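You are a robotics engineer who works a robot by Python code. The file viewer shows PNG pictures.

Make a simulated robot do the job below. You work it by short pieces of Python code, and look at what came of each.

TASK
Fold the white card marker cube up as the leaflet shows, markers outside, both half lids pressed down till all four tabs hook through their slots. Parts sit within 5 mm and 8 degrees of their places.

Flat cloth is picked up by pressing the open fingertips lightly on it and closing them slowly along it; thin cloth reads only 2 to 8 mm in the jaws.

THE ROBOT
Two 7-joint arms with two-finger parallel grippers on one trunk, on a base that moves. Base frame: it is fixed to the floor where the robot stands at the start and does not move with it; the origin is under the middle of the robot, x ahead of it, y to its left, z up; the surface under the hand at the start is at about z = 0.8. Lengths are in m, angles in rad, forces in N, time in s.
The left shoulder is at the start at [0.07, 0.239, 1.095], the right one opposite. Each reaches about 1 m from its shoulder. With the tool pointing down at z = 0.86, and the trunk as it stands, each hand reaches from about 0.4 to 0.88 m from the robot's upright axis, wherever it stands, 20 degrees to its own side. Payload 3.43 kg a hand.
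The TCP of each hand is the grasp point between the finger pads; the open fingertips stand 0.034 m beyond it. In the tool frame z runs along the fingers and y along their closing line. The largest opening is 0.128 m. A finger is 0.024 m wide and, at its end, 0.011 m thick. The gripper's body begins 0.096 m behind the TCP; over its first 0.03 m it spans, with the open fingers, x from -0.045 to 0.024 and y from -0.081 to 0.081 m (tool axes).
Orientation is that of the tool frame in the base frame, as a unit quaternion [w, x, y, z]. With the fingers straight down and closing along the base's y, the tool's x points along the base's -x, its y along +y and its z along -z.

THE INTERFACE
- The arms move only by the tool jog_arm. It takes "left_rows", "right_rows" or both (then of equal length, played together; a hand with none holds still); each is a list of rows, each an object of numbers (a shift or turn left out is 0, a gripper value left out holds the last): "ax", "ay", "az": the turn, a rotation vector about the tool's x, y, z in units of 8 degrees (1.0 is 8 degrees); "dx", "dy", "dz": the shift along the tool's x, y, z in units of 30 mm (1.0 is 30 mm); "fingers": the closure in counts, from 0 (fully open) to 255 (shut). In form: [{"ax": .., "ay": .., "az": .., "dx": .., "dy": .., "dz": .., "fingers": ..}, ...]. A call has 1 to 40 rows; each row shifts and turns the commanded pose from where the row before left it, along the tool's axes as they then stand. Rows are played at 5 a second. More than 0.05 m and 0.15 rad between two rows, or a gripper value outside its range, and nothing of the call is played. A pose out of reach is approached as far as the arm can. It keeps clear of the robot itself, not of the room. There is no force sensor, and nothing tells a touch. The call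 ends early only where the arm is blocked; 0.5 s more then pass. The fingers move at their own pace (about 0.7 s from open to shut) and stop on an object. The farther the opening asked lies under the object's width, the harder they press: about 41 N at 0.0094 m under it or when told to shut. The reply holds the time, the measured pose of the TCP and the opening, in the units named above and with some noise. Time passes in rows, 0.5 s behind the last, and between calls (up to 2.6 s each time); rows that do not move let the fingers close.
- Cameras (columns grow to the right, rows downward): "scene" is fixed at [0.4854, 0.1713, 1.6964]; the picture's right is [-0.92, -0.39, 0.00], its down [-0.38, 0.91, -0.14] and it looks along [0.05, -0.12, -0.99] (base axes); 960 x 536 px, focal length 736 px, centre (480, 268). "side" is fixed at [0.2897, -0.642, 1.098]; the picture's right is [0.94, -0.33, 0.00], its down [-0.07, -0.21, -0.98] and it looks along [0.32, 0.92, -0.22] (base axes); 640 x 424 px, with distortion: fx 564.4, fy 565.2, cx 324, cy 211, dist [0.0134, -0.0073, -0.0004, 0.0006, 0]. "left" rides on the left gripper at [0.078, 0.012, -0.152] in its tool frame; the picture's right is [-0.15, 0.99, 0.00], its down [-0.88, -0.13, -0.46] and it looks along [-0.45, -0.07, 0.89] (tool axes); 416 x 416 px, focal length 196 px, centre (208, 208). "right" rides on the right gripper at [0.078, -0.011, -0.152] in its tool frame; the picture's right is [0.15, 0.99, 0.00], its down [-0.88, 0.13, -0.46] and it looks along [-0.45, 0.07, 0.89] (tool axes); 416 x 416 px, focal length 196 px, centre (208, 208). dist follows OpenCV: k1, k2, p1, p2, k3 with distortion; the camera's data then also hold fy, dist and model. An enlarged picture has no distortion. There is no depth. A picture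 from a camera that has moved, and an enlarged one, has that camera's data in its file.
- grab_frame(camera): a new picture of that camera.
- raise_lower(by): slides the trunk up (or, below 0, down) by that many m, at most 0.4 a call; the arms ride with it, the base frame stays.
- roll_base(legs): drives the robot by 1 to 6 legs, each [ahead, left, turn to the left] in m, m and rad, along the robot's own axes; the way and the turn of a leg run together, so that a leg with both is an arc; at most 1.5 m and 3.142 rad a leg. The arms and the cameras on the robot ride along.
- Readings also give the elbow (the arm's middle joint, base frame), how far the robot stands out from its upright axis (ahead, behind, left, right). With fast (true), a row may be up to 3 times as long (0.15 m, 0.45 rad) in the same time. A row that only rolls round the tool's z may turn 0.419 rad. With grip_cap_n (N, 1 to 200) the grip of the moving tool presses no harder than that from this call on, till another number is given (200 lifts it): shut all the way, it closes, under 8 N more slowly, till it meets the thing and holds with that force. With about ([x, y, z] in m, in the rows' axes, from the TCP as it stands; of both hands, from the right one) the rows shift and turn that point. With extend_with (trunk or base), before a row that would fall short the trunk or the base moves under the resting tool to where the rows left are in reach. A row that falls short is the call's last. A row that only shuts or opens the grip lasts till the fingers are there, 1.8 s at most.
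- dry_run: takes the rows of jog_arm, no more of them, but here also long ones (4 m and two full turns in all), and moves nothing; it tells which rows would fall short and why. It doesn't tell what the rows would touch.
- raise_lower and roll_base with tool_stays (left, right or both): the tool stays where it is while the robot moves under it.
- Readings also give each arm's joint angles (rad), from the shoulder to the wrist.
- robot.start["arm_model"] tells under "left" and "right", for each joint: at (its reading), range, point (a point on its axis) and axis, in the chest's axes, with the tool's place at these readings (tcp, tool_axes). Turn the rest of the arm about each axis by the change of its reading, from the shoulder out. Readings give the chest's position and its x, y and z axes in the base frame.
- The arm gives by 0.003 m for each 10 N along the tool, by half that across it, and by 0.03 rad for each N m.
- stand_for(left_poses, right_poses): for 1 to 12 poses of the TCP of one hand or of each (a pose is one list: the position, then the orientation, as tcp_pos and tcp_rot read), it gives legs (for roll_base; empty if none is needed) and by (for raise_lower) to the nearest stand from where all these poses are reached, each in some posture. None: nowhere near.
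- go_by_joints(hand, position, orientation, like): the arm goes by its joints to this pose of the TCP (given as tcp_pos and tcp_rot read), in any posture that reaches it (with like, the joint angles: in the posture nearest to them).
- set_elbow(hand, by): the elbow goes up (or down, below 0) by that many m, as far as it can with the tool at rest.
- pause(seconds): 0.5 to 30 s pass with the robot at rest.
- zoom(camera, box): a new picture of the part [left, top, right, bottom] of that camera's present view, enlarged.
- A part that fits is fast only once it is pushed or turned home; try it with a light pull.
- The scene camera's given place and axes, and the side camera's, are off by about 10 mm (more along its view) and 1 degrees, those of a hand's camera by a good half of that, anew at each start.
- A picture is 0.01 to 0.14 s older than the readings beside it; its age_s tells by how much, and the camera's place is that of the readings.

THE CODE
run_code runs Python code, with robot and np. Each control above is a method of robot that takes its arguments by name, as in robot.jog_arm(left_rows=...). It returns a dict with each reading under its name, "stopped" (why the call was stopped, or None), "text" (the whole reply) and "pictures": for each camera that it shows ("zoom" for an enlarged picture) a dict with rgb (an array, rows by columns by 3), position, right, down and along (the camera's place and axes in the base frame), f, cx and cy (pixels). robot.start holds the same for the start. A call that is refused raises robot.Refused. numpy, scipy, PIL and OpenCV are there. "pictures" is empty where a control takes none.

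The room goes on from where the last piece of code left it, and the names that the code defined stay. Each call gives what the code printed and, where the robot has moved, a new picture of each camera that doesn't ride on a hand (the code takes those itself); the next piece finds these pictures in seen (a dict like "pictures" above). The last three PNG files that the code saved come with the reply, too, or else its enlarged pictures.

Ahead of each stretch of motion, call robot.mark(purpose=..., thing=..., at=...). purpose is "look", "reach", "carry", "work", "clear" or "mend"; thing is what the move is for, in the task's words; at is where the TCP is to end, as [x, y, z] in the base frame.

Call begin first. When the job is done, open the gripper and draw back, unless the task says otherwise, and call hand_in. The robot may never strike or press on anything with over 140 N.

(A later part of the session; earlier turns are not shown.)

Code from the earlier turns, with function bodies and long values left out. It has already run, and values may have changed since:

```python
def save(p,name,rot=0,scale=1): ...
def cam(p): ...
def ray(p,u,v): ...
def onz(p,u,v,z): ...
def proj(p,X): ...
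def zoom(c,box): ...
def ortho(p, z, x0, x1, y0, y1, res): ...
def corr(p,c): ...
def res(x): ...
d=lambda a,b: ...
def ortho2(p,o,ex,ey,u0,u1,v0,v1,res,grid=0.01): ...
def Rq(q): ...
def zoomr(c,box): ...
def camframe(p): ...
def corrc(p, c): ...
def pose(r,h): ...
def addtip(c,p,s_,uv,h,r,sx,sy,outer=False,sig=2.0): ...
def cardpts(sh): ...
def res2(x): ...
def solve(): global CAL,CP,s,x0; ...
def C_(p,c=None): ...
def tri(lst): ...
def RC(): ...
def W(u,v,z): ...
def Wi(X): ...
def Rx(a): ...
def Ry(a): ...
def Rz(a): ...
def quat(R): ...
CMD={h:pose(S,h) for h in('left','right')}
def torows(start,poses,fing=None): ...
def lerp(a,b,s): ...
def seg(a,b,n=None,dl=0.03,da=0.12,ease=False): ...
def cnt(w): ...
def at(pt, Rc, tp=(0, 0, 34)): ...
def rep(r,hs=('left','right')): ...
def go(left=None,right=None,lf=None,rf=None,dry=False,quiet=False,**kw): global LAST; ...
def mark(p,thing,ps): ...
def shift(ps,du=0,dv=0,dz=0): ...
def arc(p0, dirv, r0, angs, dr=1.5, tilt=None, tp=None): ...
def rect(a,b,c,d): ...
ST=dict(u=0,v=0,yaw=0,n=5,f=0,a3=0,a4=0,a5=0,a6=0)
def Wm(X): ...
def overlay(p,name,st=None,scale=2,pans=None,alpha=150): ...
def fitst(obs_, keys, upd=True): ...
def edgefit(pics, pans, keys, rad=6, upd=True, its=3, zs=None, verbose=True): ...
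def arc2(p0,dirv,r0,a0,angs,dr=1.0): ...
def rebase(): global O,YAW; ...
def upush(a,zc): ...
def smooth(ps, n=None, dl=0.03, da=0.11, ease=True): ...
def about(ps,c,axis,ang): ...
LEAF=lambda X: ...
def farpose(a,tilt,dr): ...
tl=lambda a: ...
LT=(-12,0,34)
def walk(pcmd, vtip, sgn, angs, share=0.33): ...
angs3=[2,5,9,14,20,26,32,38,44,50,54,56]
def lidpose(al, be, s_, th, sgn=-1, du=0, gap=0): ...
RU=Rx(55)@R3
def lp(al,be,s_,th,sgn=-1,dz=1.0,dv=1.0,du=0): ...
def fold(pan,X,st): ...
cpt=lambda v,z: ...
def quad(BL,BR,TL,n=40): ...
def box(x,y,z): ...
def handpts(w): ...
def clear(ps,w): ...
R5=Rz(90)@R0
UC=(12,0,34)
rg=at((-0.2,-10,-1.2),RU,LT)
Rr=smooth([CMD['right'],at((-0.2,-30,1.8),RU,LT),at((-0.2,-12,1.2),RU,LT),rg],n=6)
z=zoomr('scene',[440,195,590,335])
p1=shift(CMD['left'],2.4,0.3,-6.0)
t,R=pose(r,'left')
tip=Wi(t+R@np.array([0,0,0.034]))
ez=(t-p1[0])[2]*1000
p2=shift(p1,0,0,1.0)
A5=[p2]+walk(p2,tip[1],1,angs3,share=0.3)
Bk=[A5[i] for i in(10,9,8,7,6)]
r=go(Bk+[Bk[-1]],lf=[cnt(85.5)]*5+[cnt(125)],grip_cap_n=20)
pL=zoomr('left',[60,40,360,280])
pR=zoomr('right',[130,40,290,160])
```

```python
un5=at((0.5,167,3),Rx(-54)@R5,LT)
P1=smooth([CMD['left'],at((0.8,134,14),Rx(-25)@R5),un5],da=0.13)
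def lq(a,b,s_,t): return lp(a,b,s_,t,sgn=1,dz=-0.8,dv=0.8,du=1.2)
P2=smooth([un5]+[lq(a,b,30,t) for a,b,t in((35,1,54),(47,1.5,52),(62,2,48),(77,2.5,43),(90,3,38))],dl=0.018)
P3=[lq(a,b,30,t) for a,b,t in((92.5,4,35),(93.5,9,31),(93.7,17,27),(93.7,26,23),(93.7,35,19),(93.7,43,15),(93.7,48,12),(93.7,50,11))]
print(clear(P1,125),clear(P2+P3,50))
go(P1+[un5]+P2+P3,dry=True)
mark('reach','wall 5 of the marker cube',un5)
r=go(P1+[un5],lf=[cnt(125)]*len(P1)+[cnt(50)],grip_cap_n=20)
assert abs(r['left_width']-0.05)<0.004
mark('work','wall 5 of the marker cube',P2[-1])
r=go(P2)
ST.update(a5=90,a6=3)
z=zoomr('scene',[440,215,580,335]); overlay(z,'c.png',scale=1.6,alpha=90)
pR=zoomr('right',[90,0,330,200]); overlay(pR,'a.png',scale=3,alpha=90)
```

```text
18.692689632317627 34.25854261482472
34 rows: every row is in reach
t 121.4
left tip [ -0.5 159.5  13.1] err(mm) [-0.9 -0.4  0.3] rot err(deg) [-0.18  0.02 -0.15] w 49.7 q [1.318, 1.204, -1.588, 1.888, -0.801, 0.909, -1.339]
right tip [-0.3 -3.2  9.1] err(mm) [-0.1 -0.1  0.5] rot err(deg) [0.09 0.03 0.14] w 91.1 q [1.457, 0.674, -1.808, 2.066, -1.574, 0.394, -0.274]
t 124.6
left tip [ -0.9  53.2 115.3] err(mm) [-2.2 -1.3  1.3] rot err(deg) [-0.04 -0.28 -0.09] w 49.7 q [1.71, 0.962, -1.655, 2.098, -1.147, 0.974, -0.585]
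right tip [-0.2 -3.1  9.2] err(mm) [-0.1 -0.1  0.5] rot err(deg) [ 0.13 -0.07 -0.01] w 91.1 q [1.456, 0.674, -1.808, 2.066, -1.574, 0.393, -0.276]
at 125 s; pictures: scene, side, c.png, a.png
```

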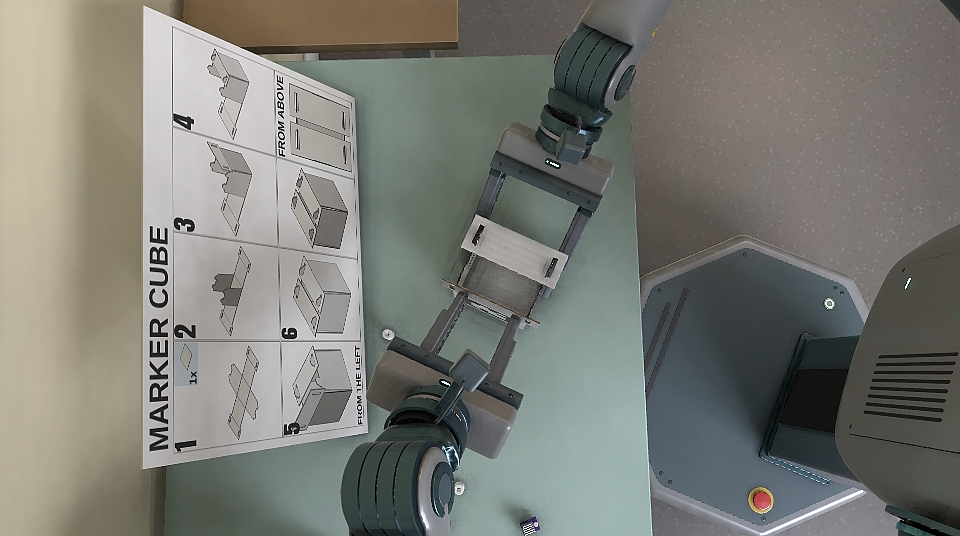

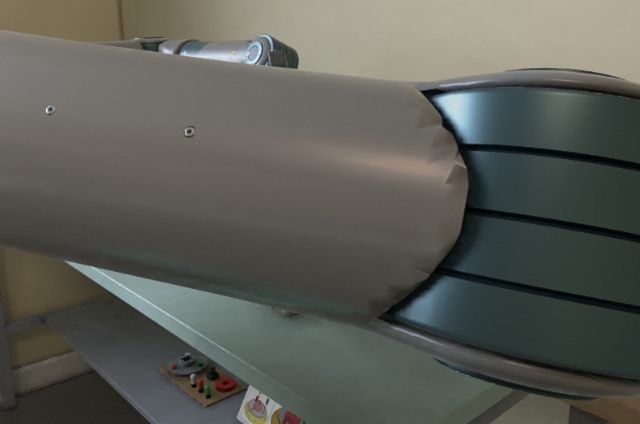

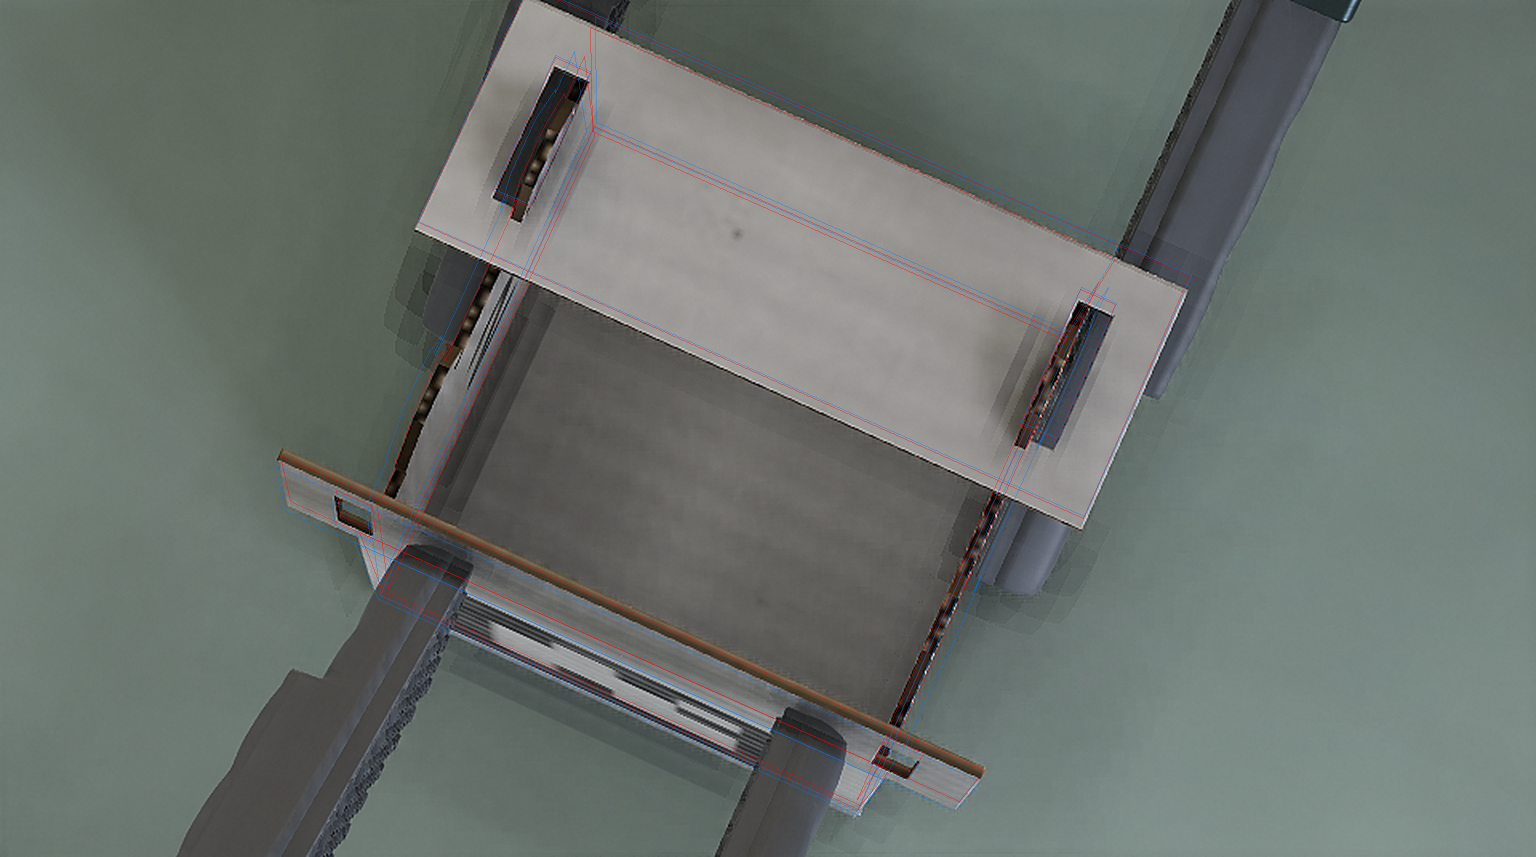

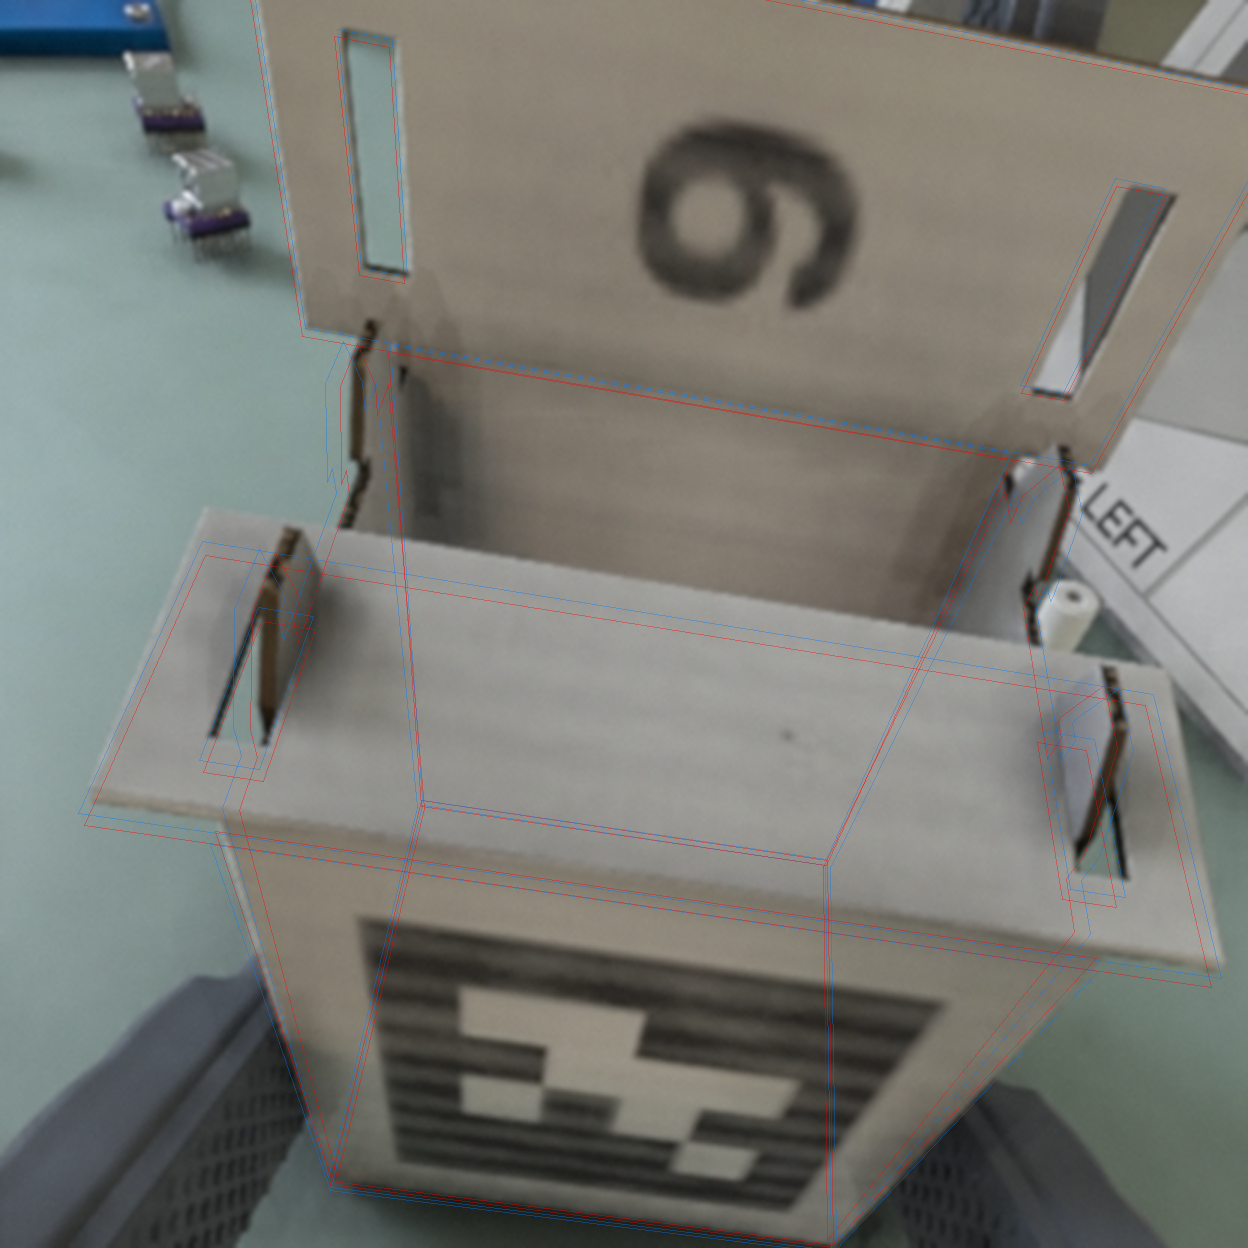

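```python
ST['v']=1.0; rebase()
def lq(a,b,s_,t): return lp(a,b,s_,t,sgn=1,dz=-1.0,dv=1.0,du=2.0)
P3=[lq(a,b,30,t) for a,b,t in((92,4,35),(93.4,9,31),(93.7,17,27),(93.7,26,23),(93.7,35,19),(93.7,43,15),(93.7,49,12),(93.7,52,11))]
mark('work','half lid 6 of the marker cube',P3[-1])
r=go(P3)
ST.update(a5=93.7,a6=52)
z=zoomr('scene',[440,215,580,335]); overlay(z,'c.png',scale=1.6,alpha=70,pans=['6'])
pR=zoomr('right',[110,20,320,160]); overlay(pR,'a.png',scale=3,alpha=70,pans=['6'])
pL=zoomr('left',[120,120,300,250]); save(pL,'b.png',scale=3)
```

```text
t 126.4
left tip [ -0.5  26.6 106.5] err(mm) [-2.5 -1.   0.2] rot err(deg) [-0.12  0.03 -0.25] w 49.7 q [1.908, 0.628, -1.782, 2.063, -1.295, 1.248, -0.227]
right tip [-1.  -4.5  9.4] err(mm) [-0.9 -0.4  0.7] rot err(deg) [ 0.13 -0.07 -0.01] w 91.1 q [1.456, 0.674, -1.808, 2.066, -1.576, 0.393, -0.274]
at 126 s; pictures: scene, side, c.png, a.png, b.png
```

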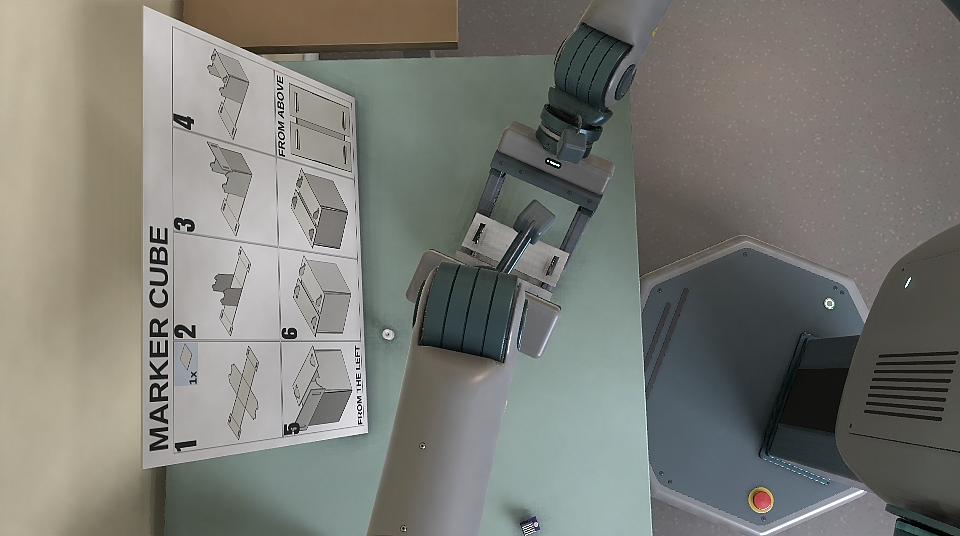

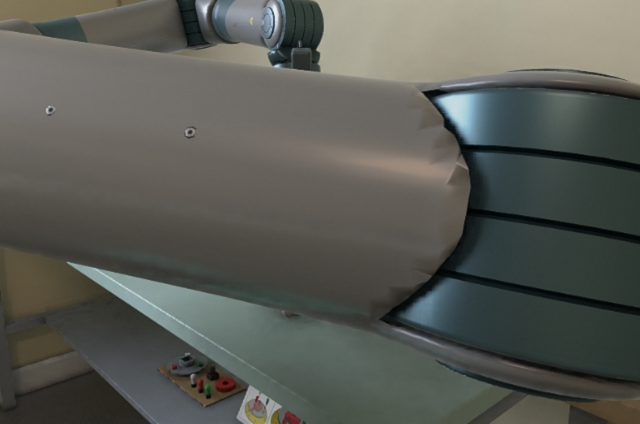

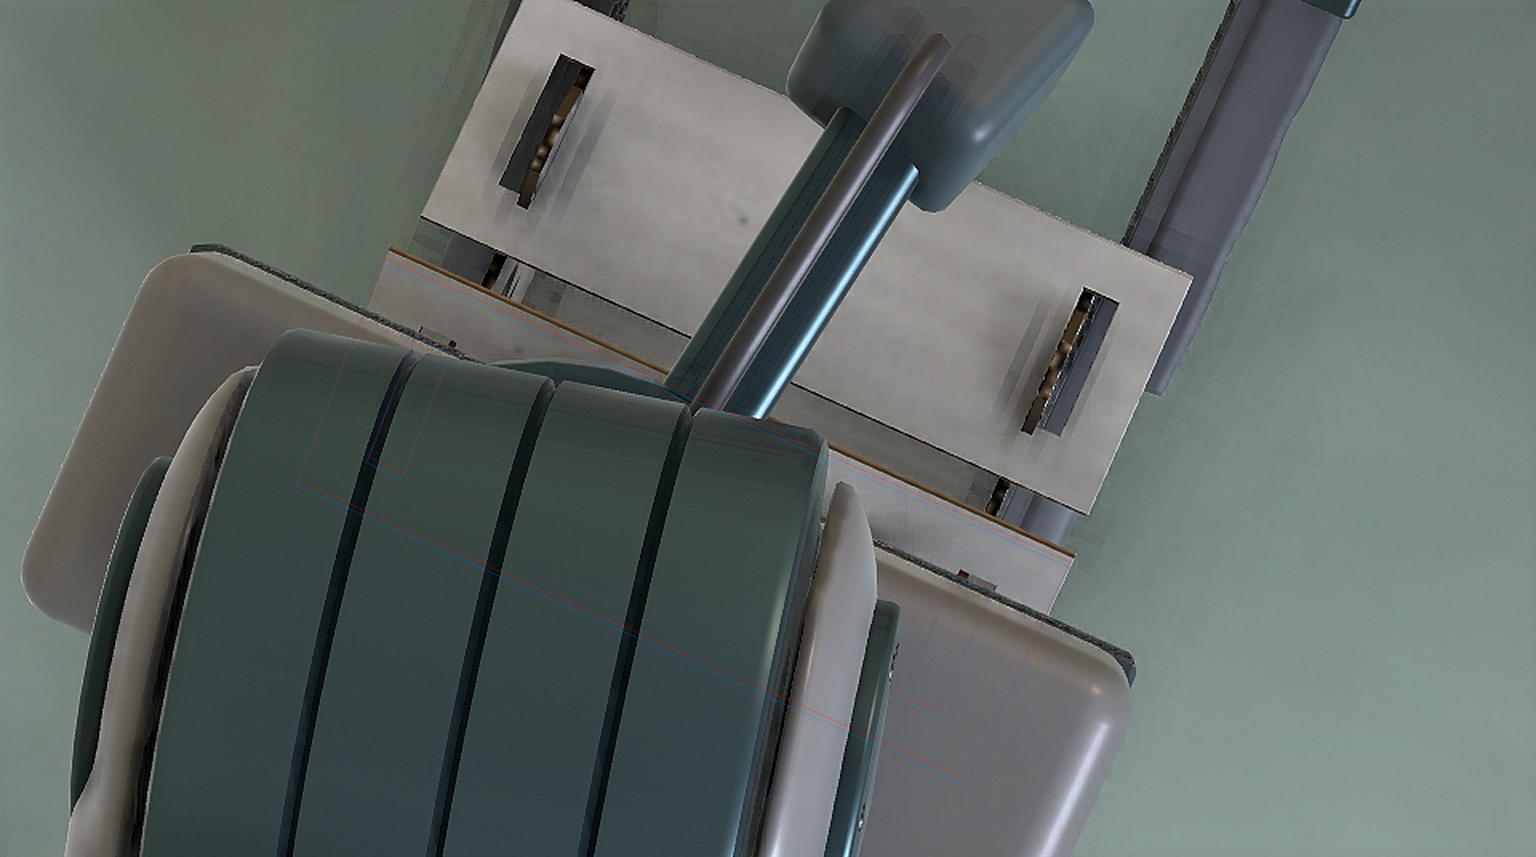

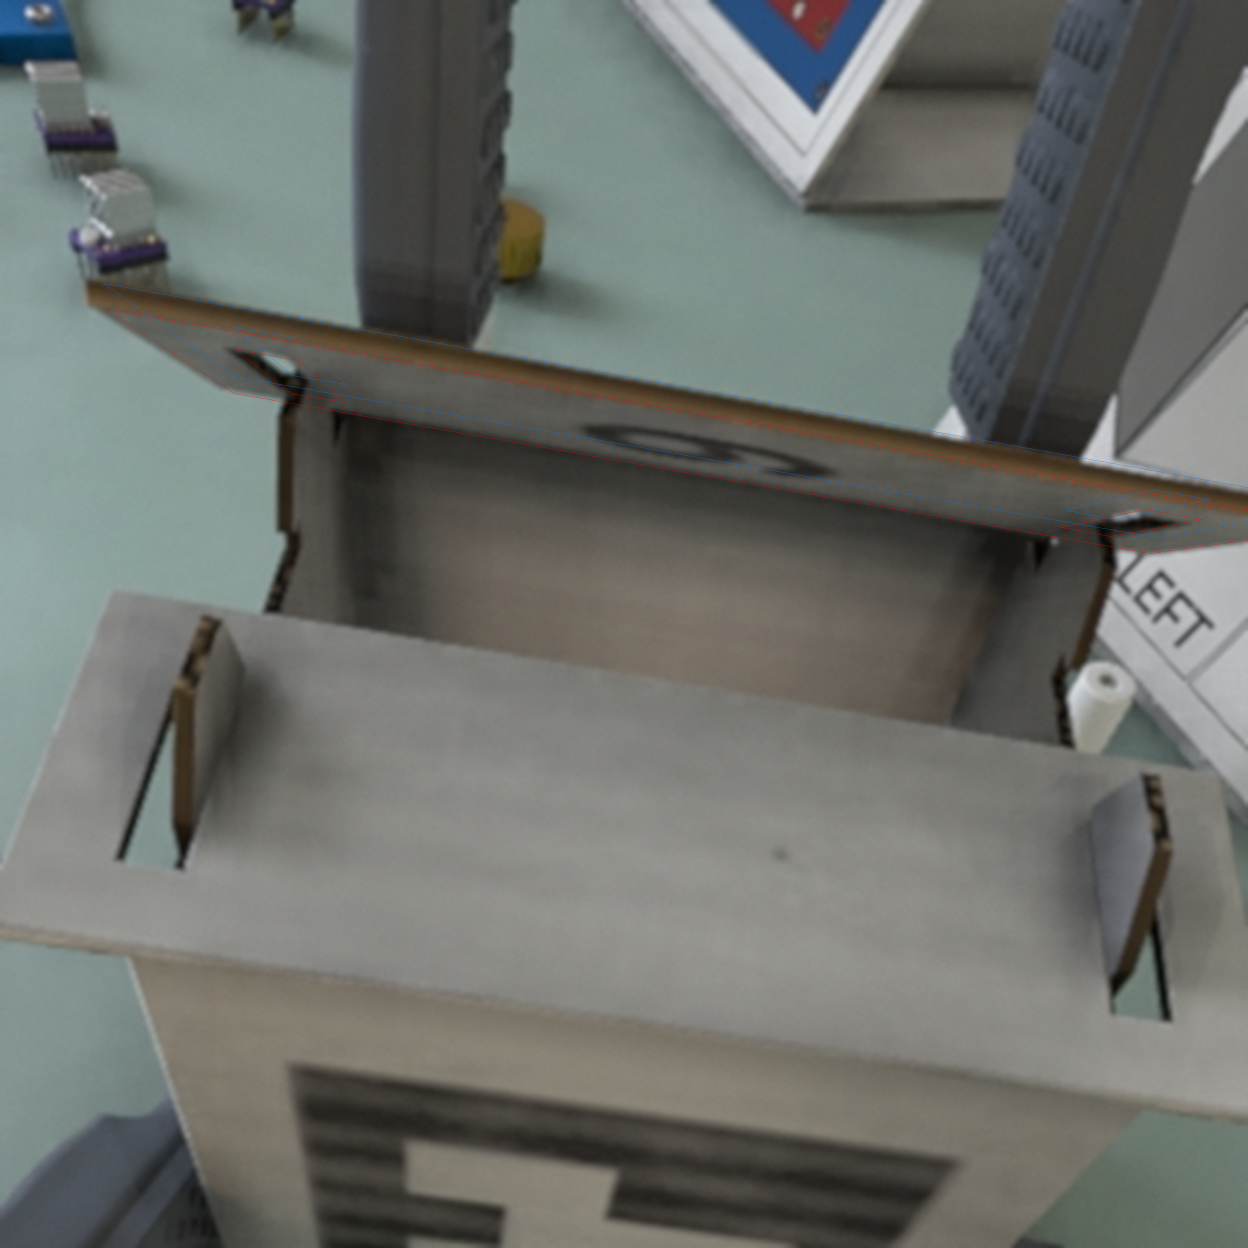

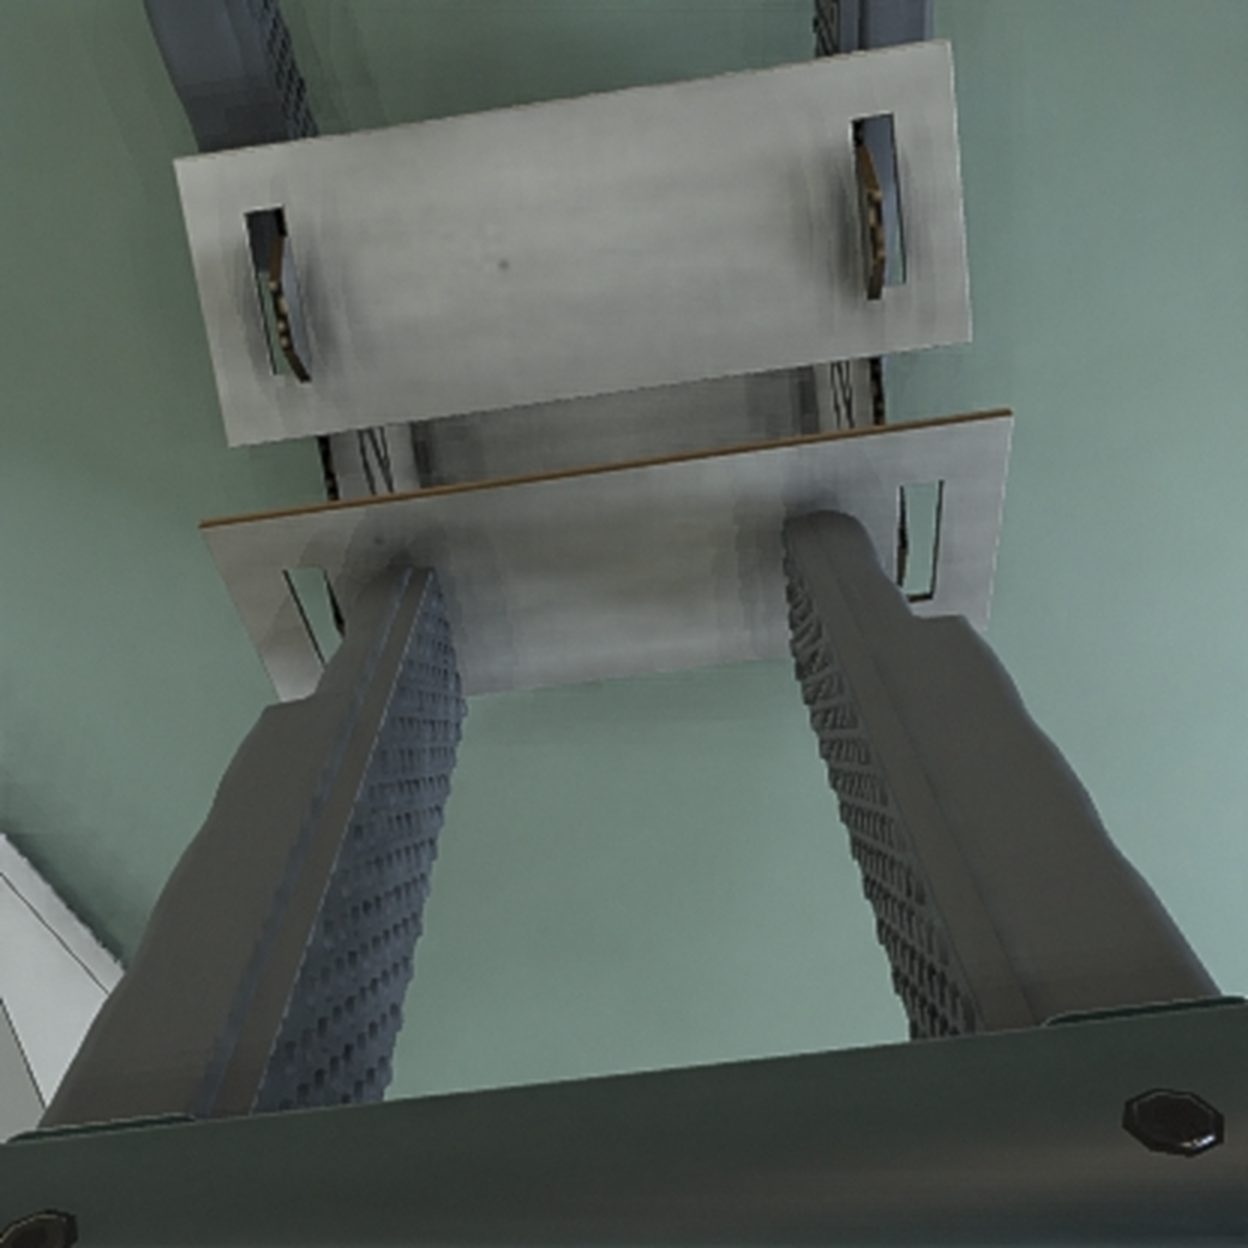

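```python
ST['v']=-1.7; rebase()
def lq(a,b,s_,t): return lp(a,b,s_,t,sgn=1,dz=-0.5,dv=1.2,du=2.0)
P6=[lq(a,b,30,t) for a,b,t in((93.6,54,9.5),(93.5,60,7.5),(93.4,65,5.5),(93.3,69,4),(93.2,71,3.5))]
mark('work','half lid 6 of the marker cube',P6[-1])
r=go(P6)
ST.update(a5=93.2,a6=71)
pR=zoomr('right',[110,20,320,160]); overlay(pR,'a.png',scale=3,alpha=70,pans=['6'])
pL=zoomr('left',[120,120,300,250]); save(pL,'b.png',scale=3)
```

```text
t 128.2
left tip [  1.2  22.8 101.3] err(mm) [-0.7 -1.7  1.5] rot err(deg) [ 0.09  0.1  -0.24] w 49.7 q [1.934, 0.525, -1.815, 2.033, -1.307, 1.323, -0.164]
right tip [-1.  -2.9  9.5] err(mm) [-0.9 -0.5  0.8] rot err(deg) [ 0.13 -0.07 -0.01] w 91.1 q [1.456, 0.674, -1.808, 2.066, -1.576, 0.393, -0.272]
at 128 s; pictures: scene, side, a.png, b.png
```

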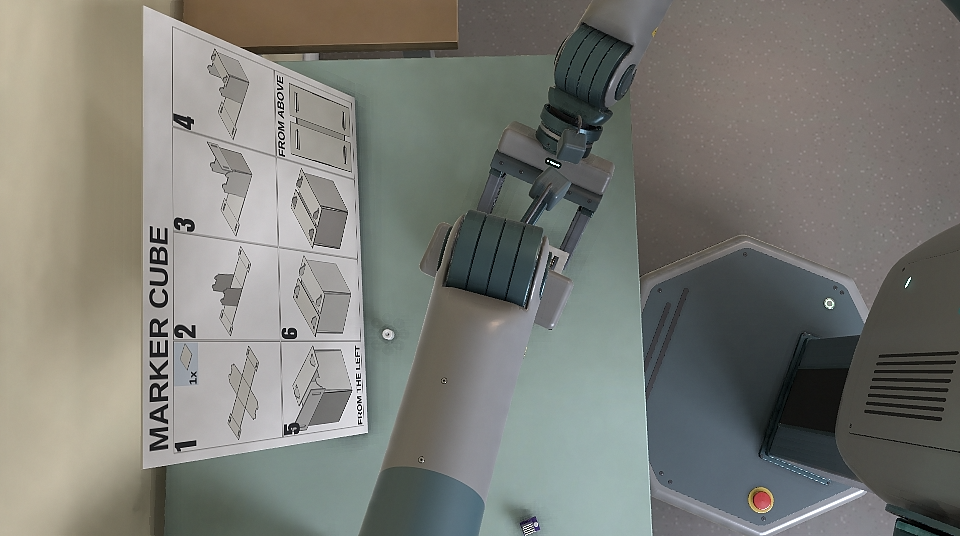

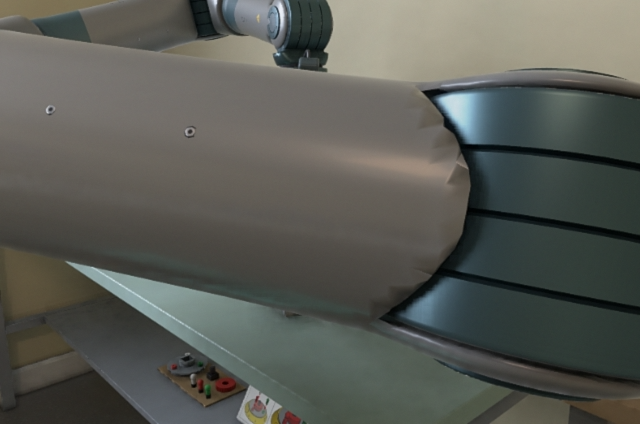

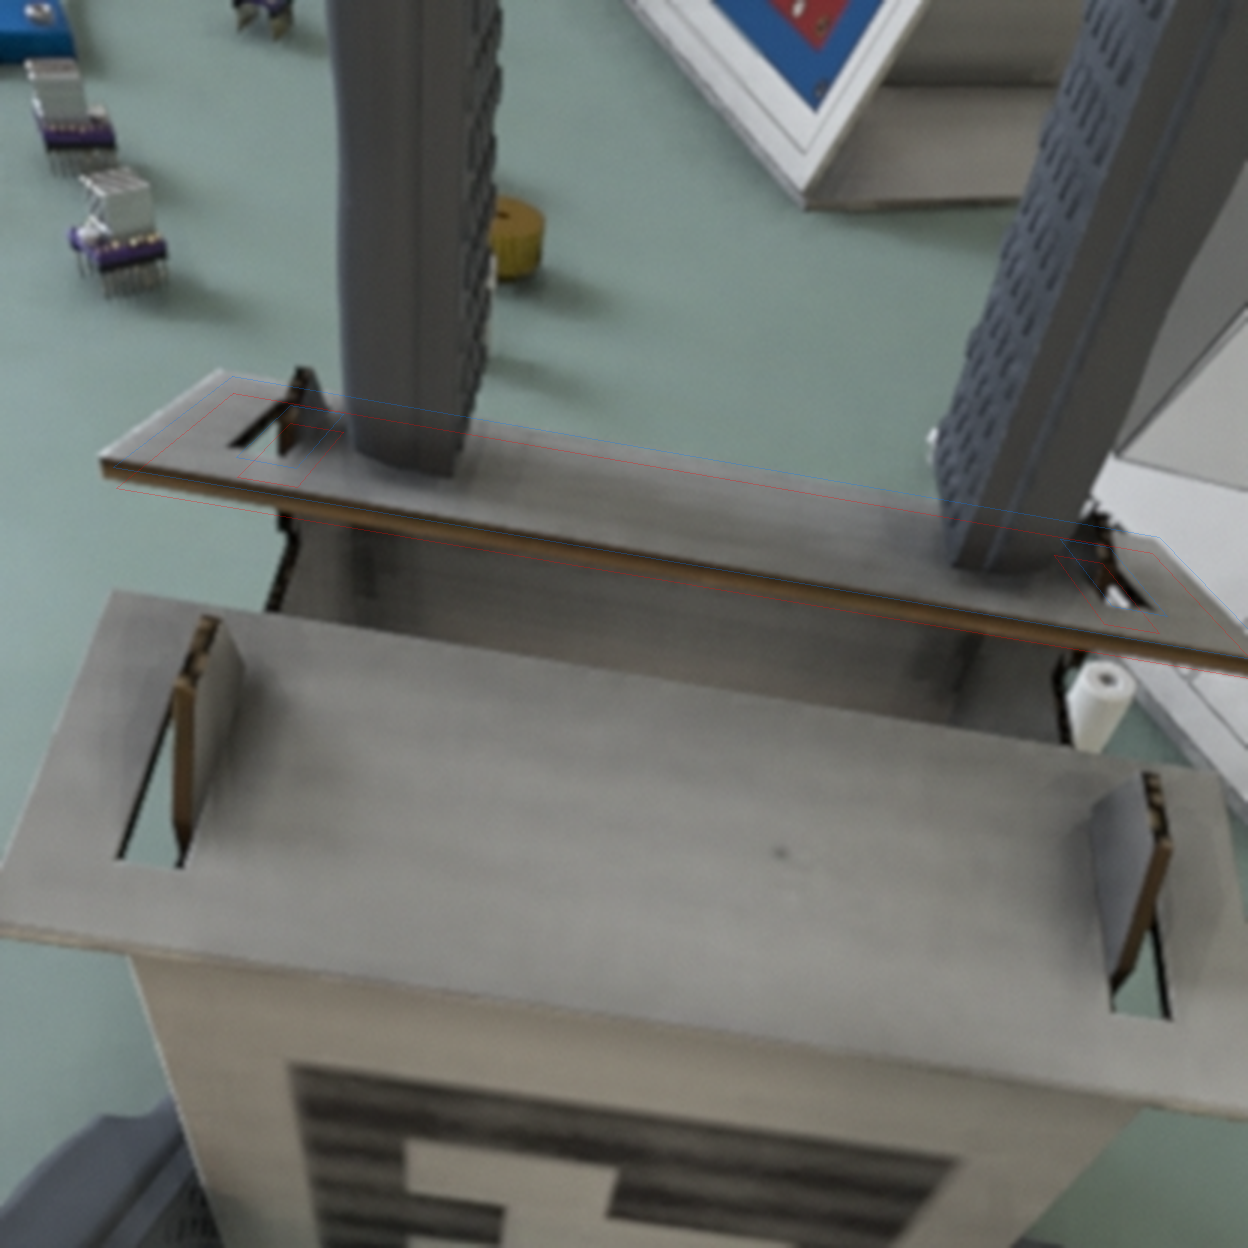

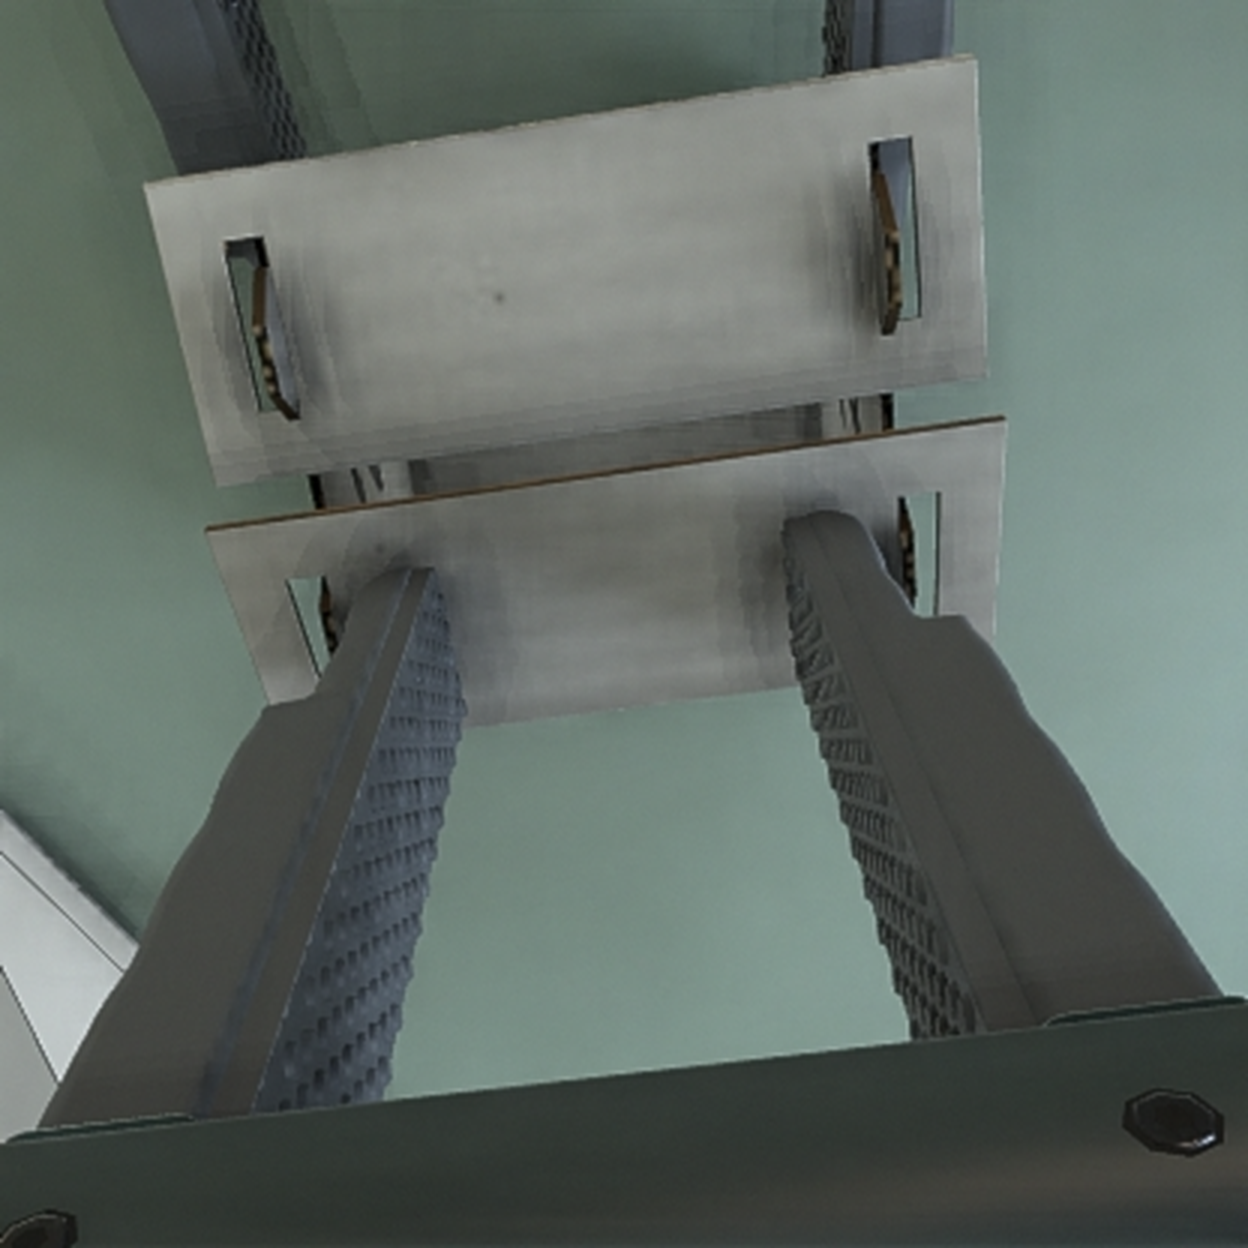

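```python
Rc5=Rx(-3)@R5
cq=lambda v,z: at((1.8,v,z),Rc5,UC)
P7=[cq(11.3,97.5),cq(10.6,94.5),cq(10.3,92),cq(10.3,90),cq(10.3,88.8)]
mark('work','half lid 6 of the marker cube',P7[-1])
r=go(P7)
pR=zoomr('right',[100,30,330,170]); save(pR,'a.png',scale=3)
P8=[cq(12,88.8),cq(13.7,88.8),cq(15.3,88.8)]
r=go(P8)
pR=zoomr('right',[100,30,330,170]); save(pR,'b.png',scale=3)
pL=zoomr('left',[120,120,300,250]); save(pL,'c.png',scale=3)
```

```text
t 129.5
left tip [-0.1 23.1 92.4] err(mm) [-2.   0.6  4.3] rot err(deg) [ 0.25 -0.21 -0.15] w 49.7 q [1.923, 0.515, -1.826, 2.035, -1.326, 1.323, -0.15]
right tip [-1.1 -2.9  9.4] err(mm) [-0.9 -0.5  0.8] rot err(deg) [0.09 0.03 0.14] w 91.6 q [1.456, 0.674, -1.808, 2.065, -1.574, 0.394, -0.276]
t 130.5
left tip [ 0.3 25.  93. ] err(mm) [-1.5 -2.2  4.9] rot err(deg) [-0.08 -0.06 -0.24] w 49.7 q [1.922, 0.527, -1.824, 2.039, -1.326, 1.321, -0.161]
right tip [-1.  -2.9  9.5] err(mm) [-0.9 -0.5  0.8] rot err(deg) [ 0.13 -0.07 -0.01] w 91.4 q [1.456, 0.672, -1.81, 2.065, -1.578, 0.393, -0.271]
at 130 s; pictures: scene, side, a.png, b.png, c.png
```

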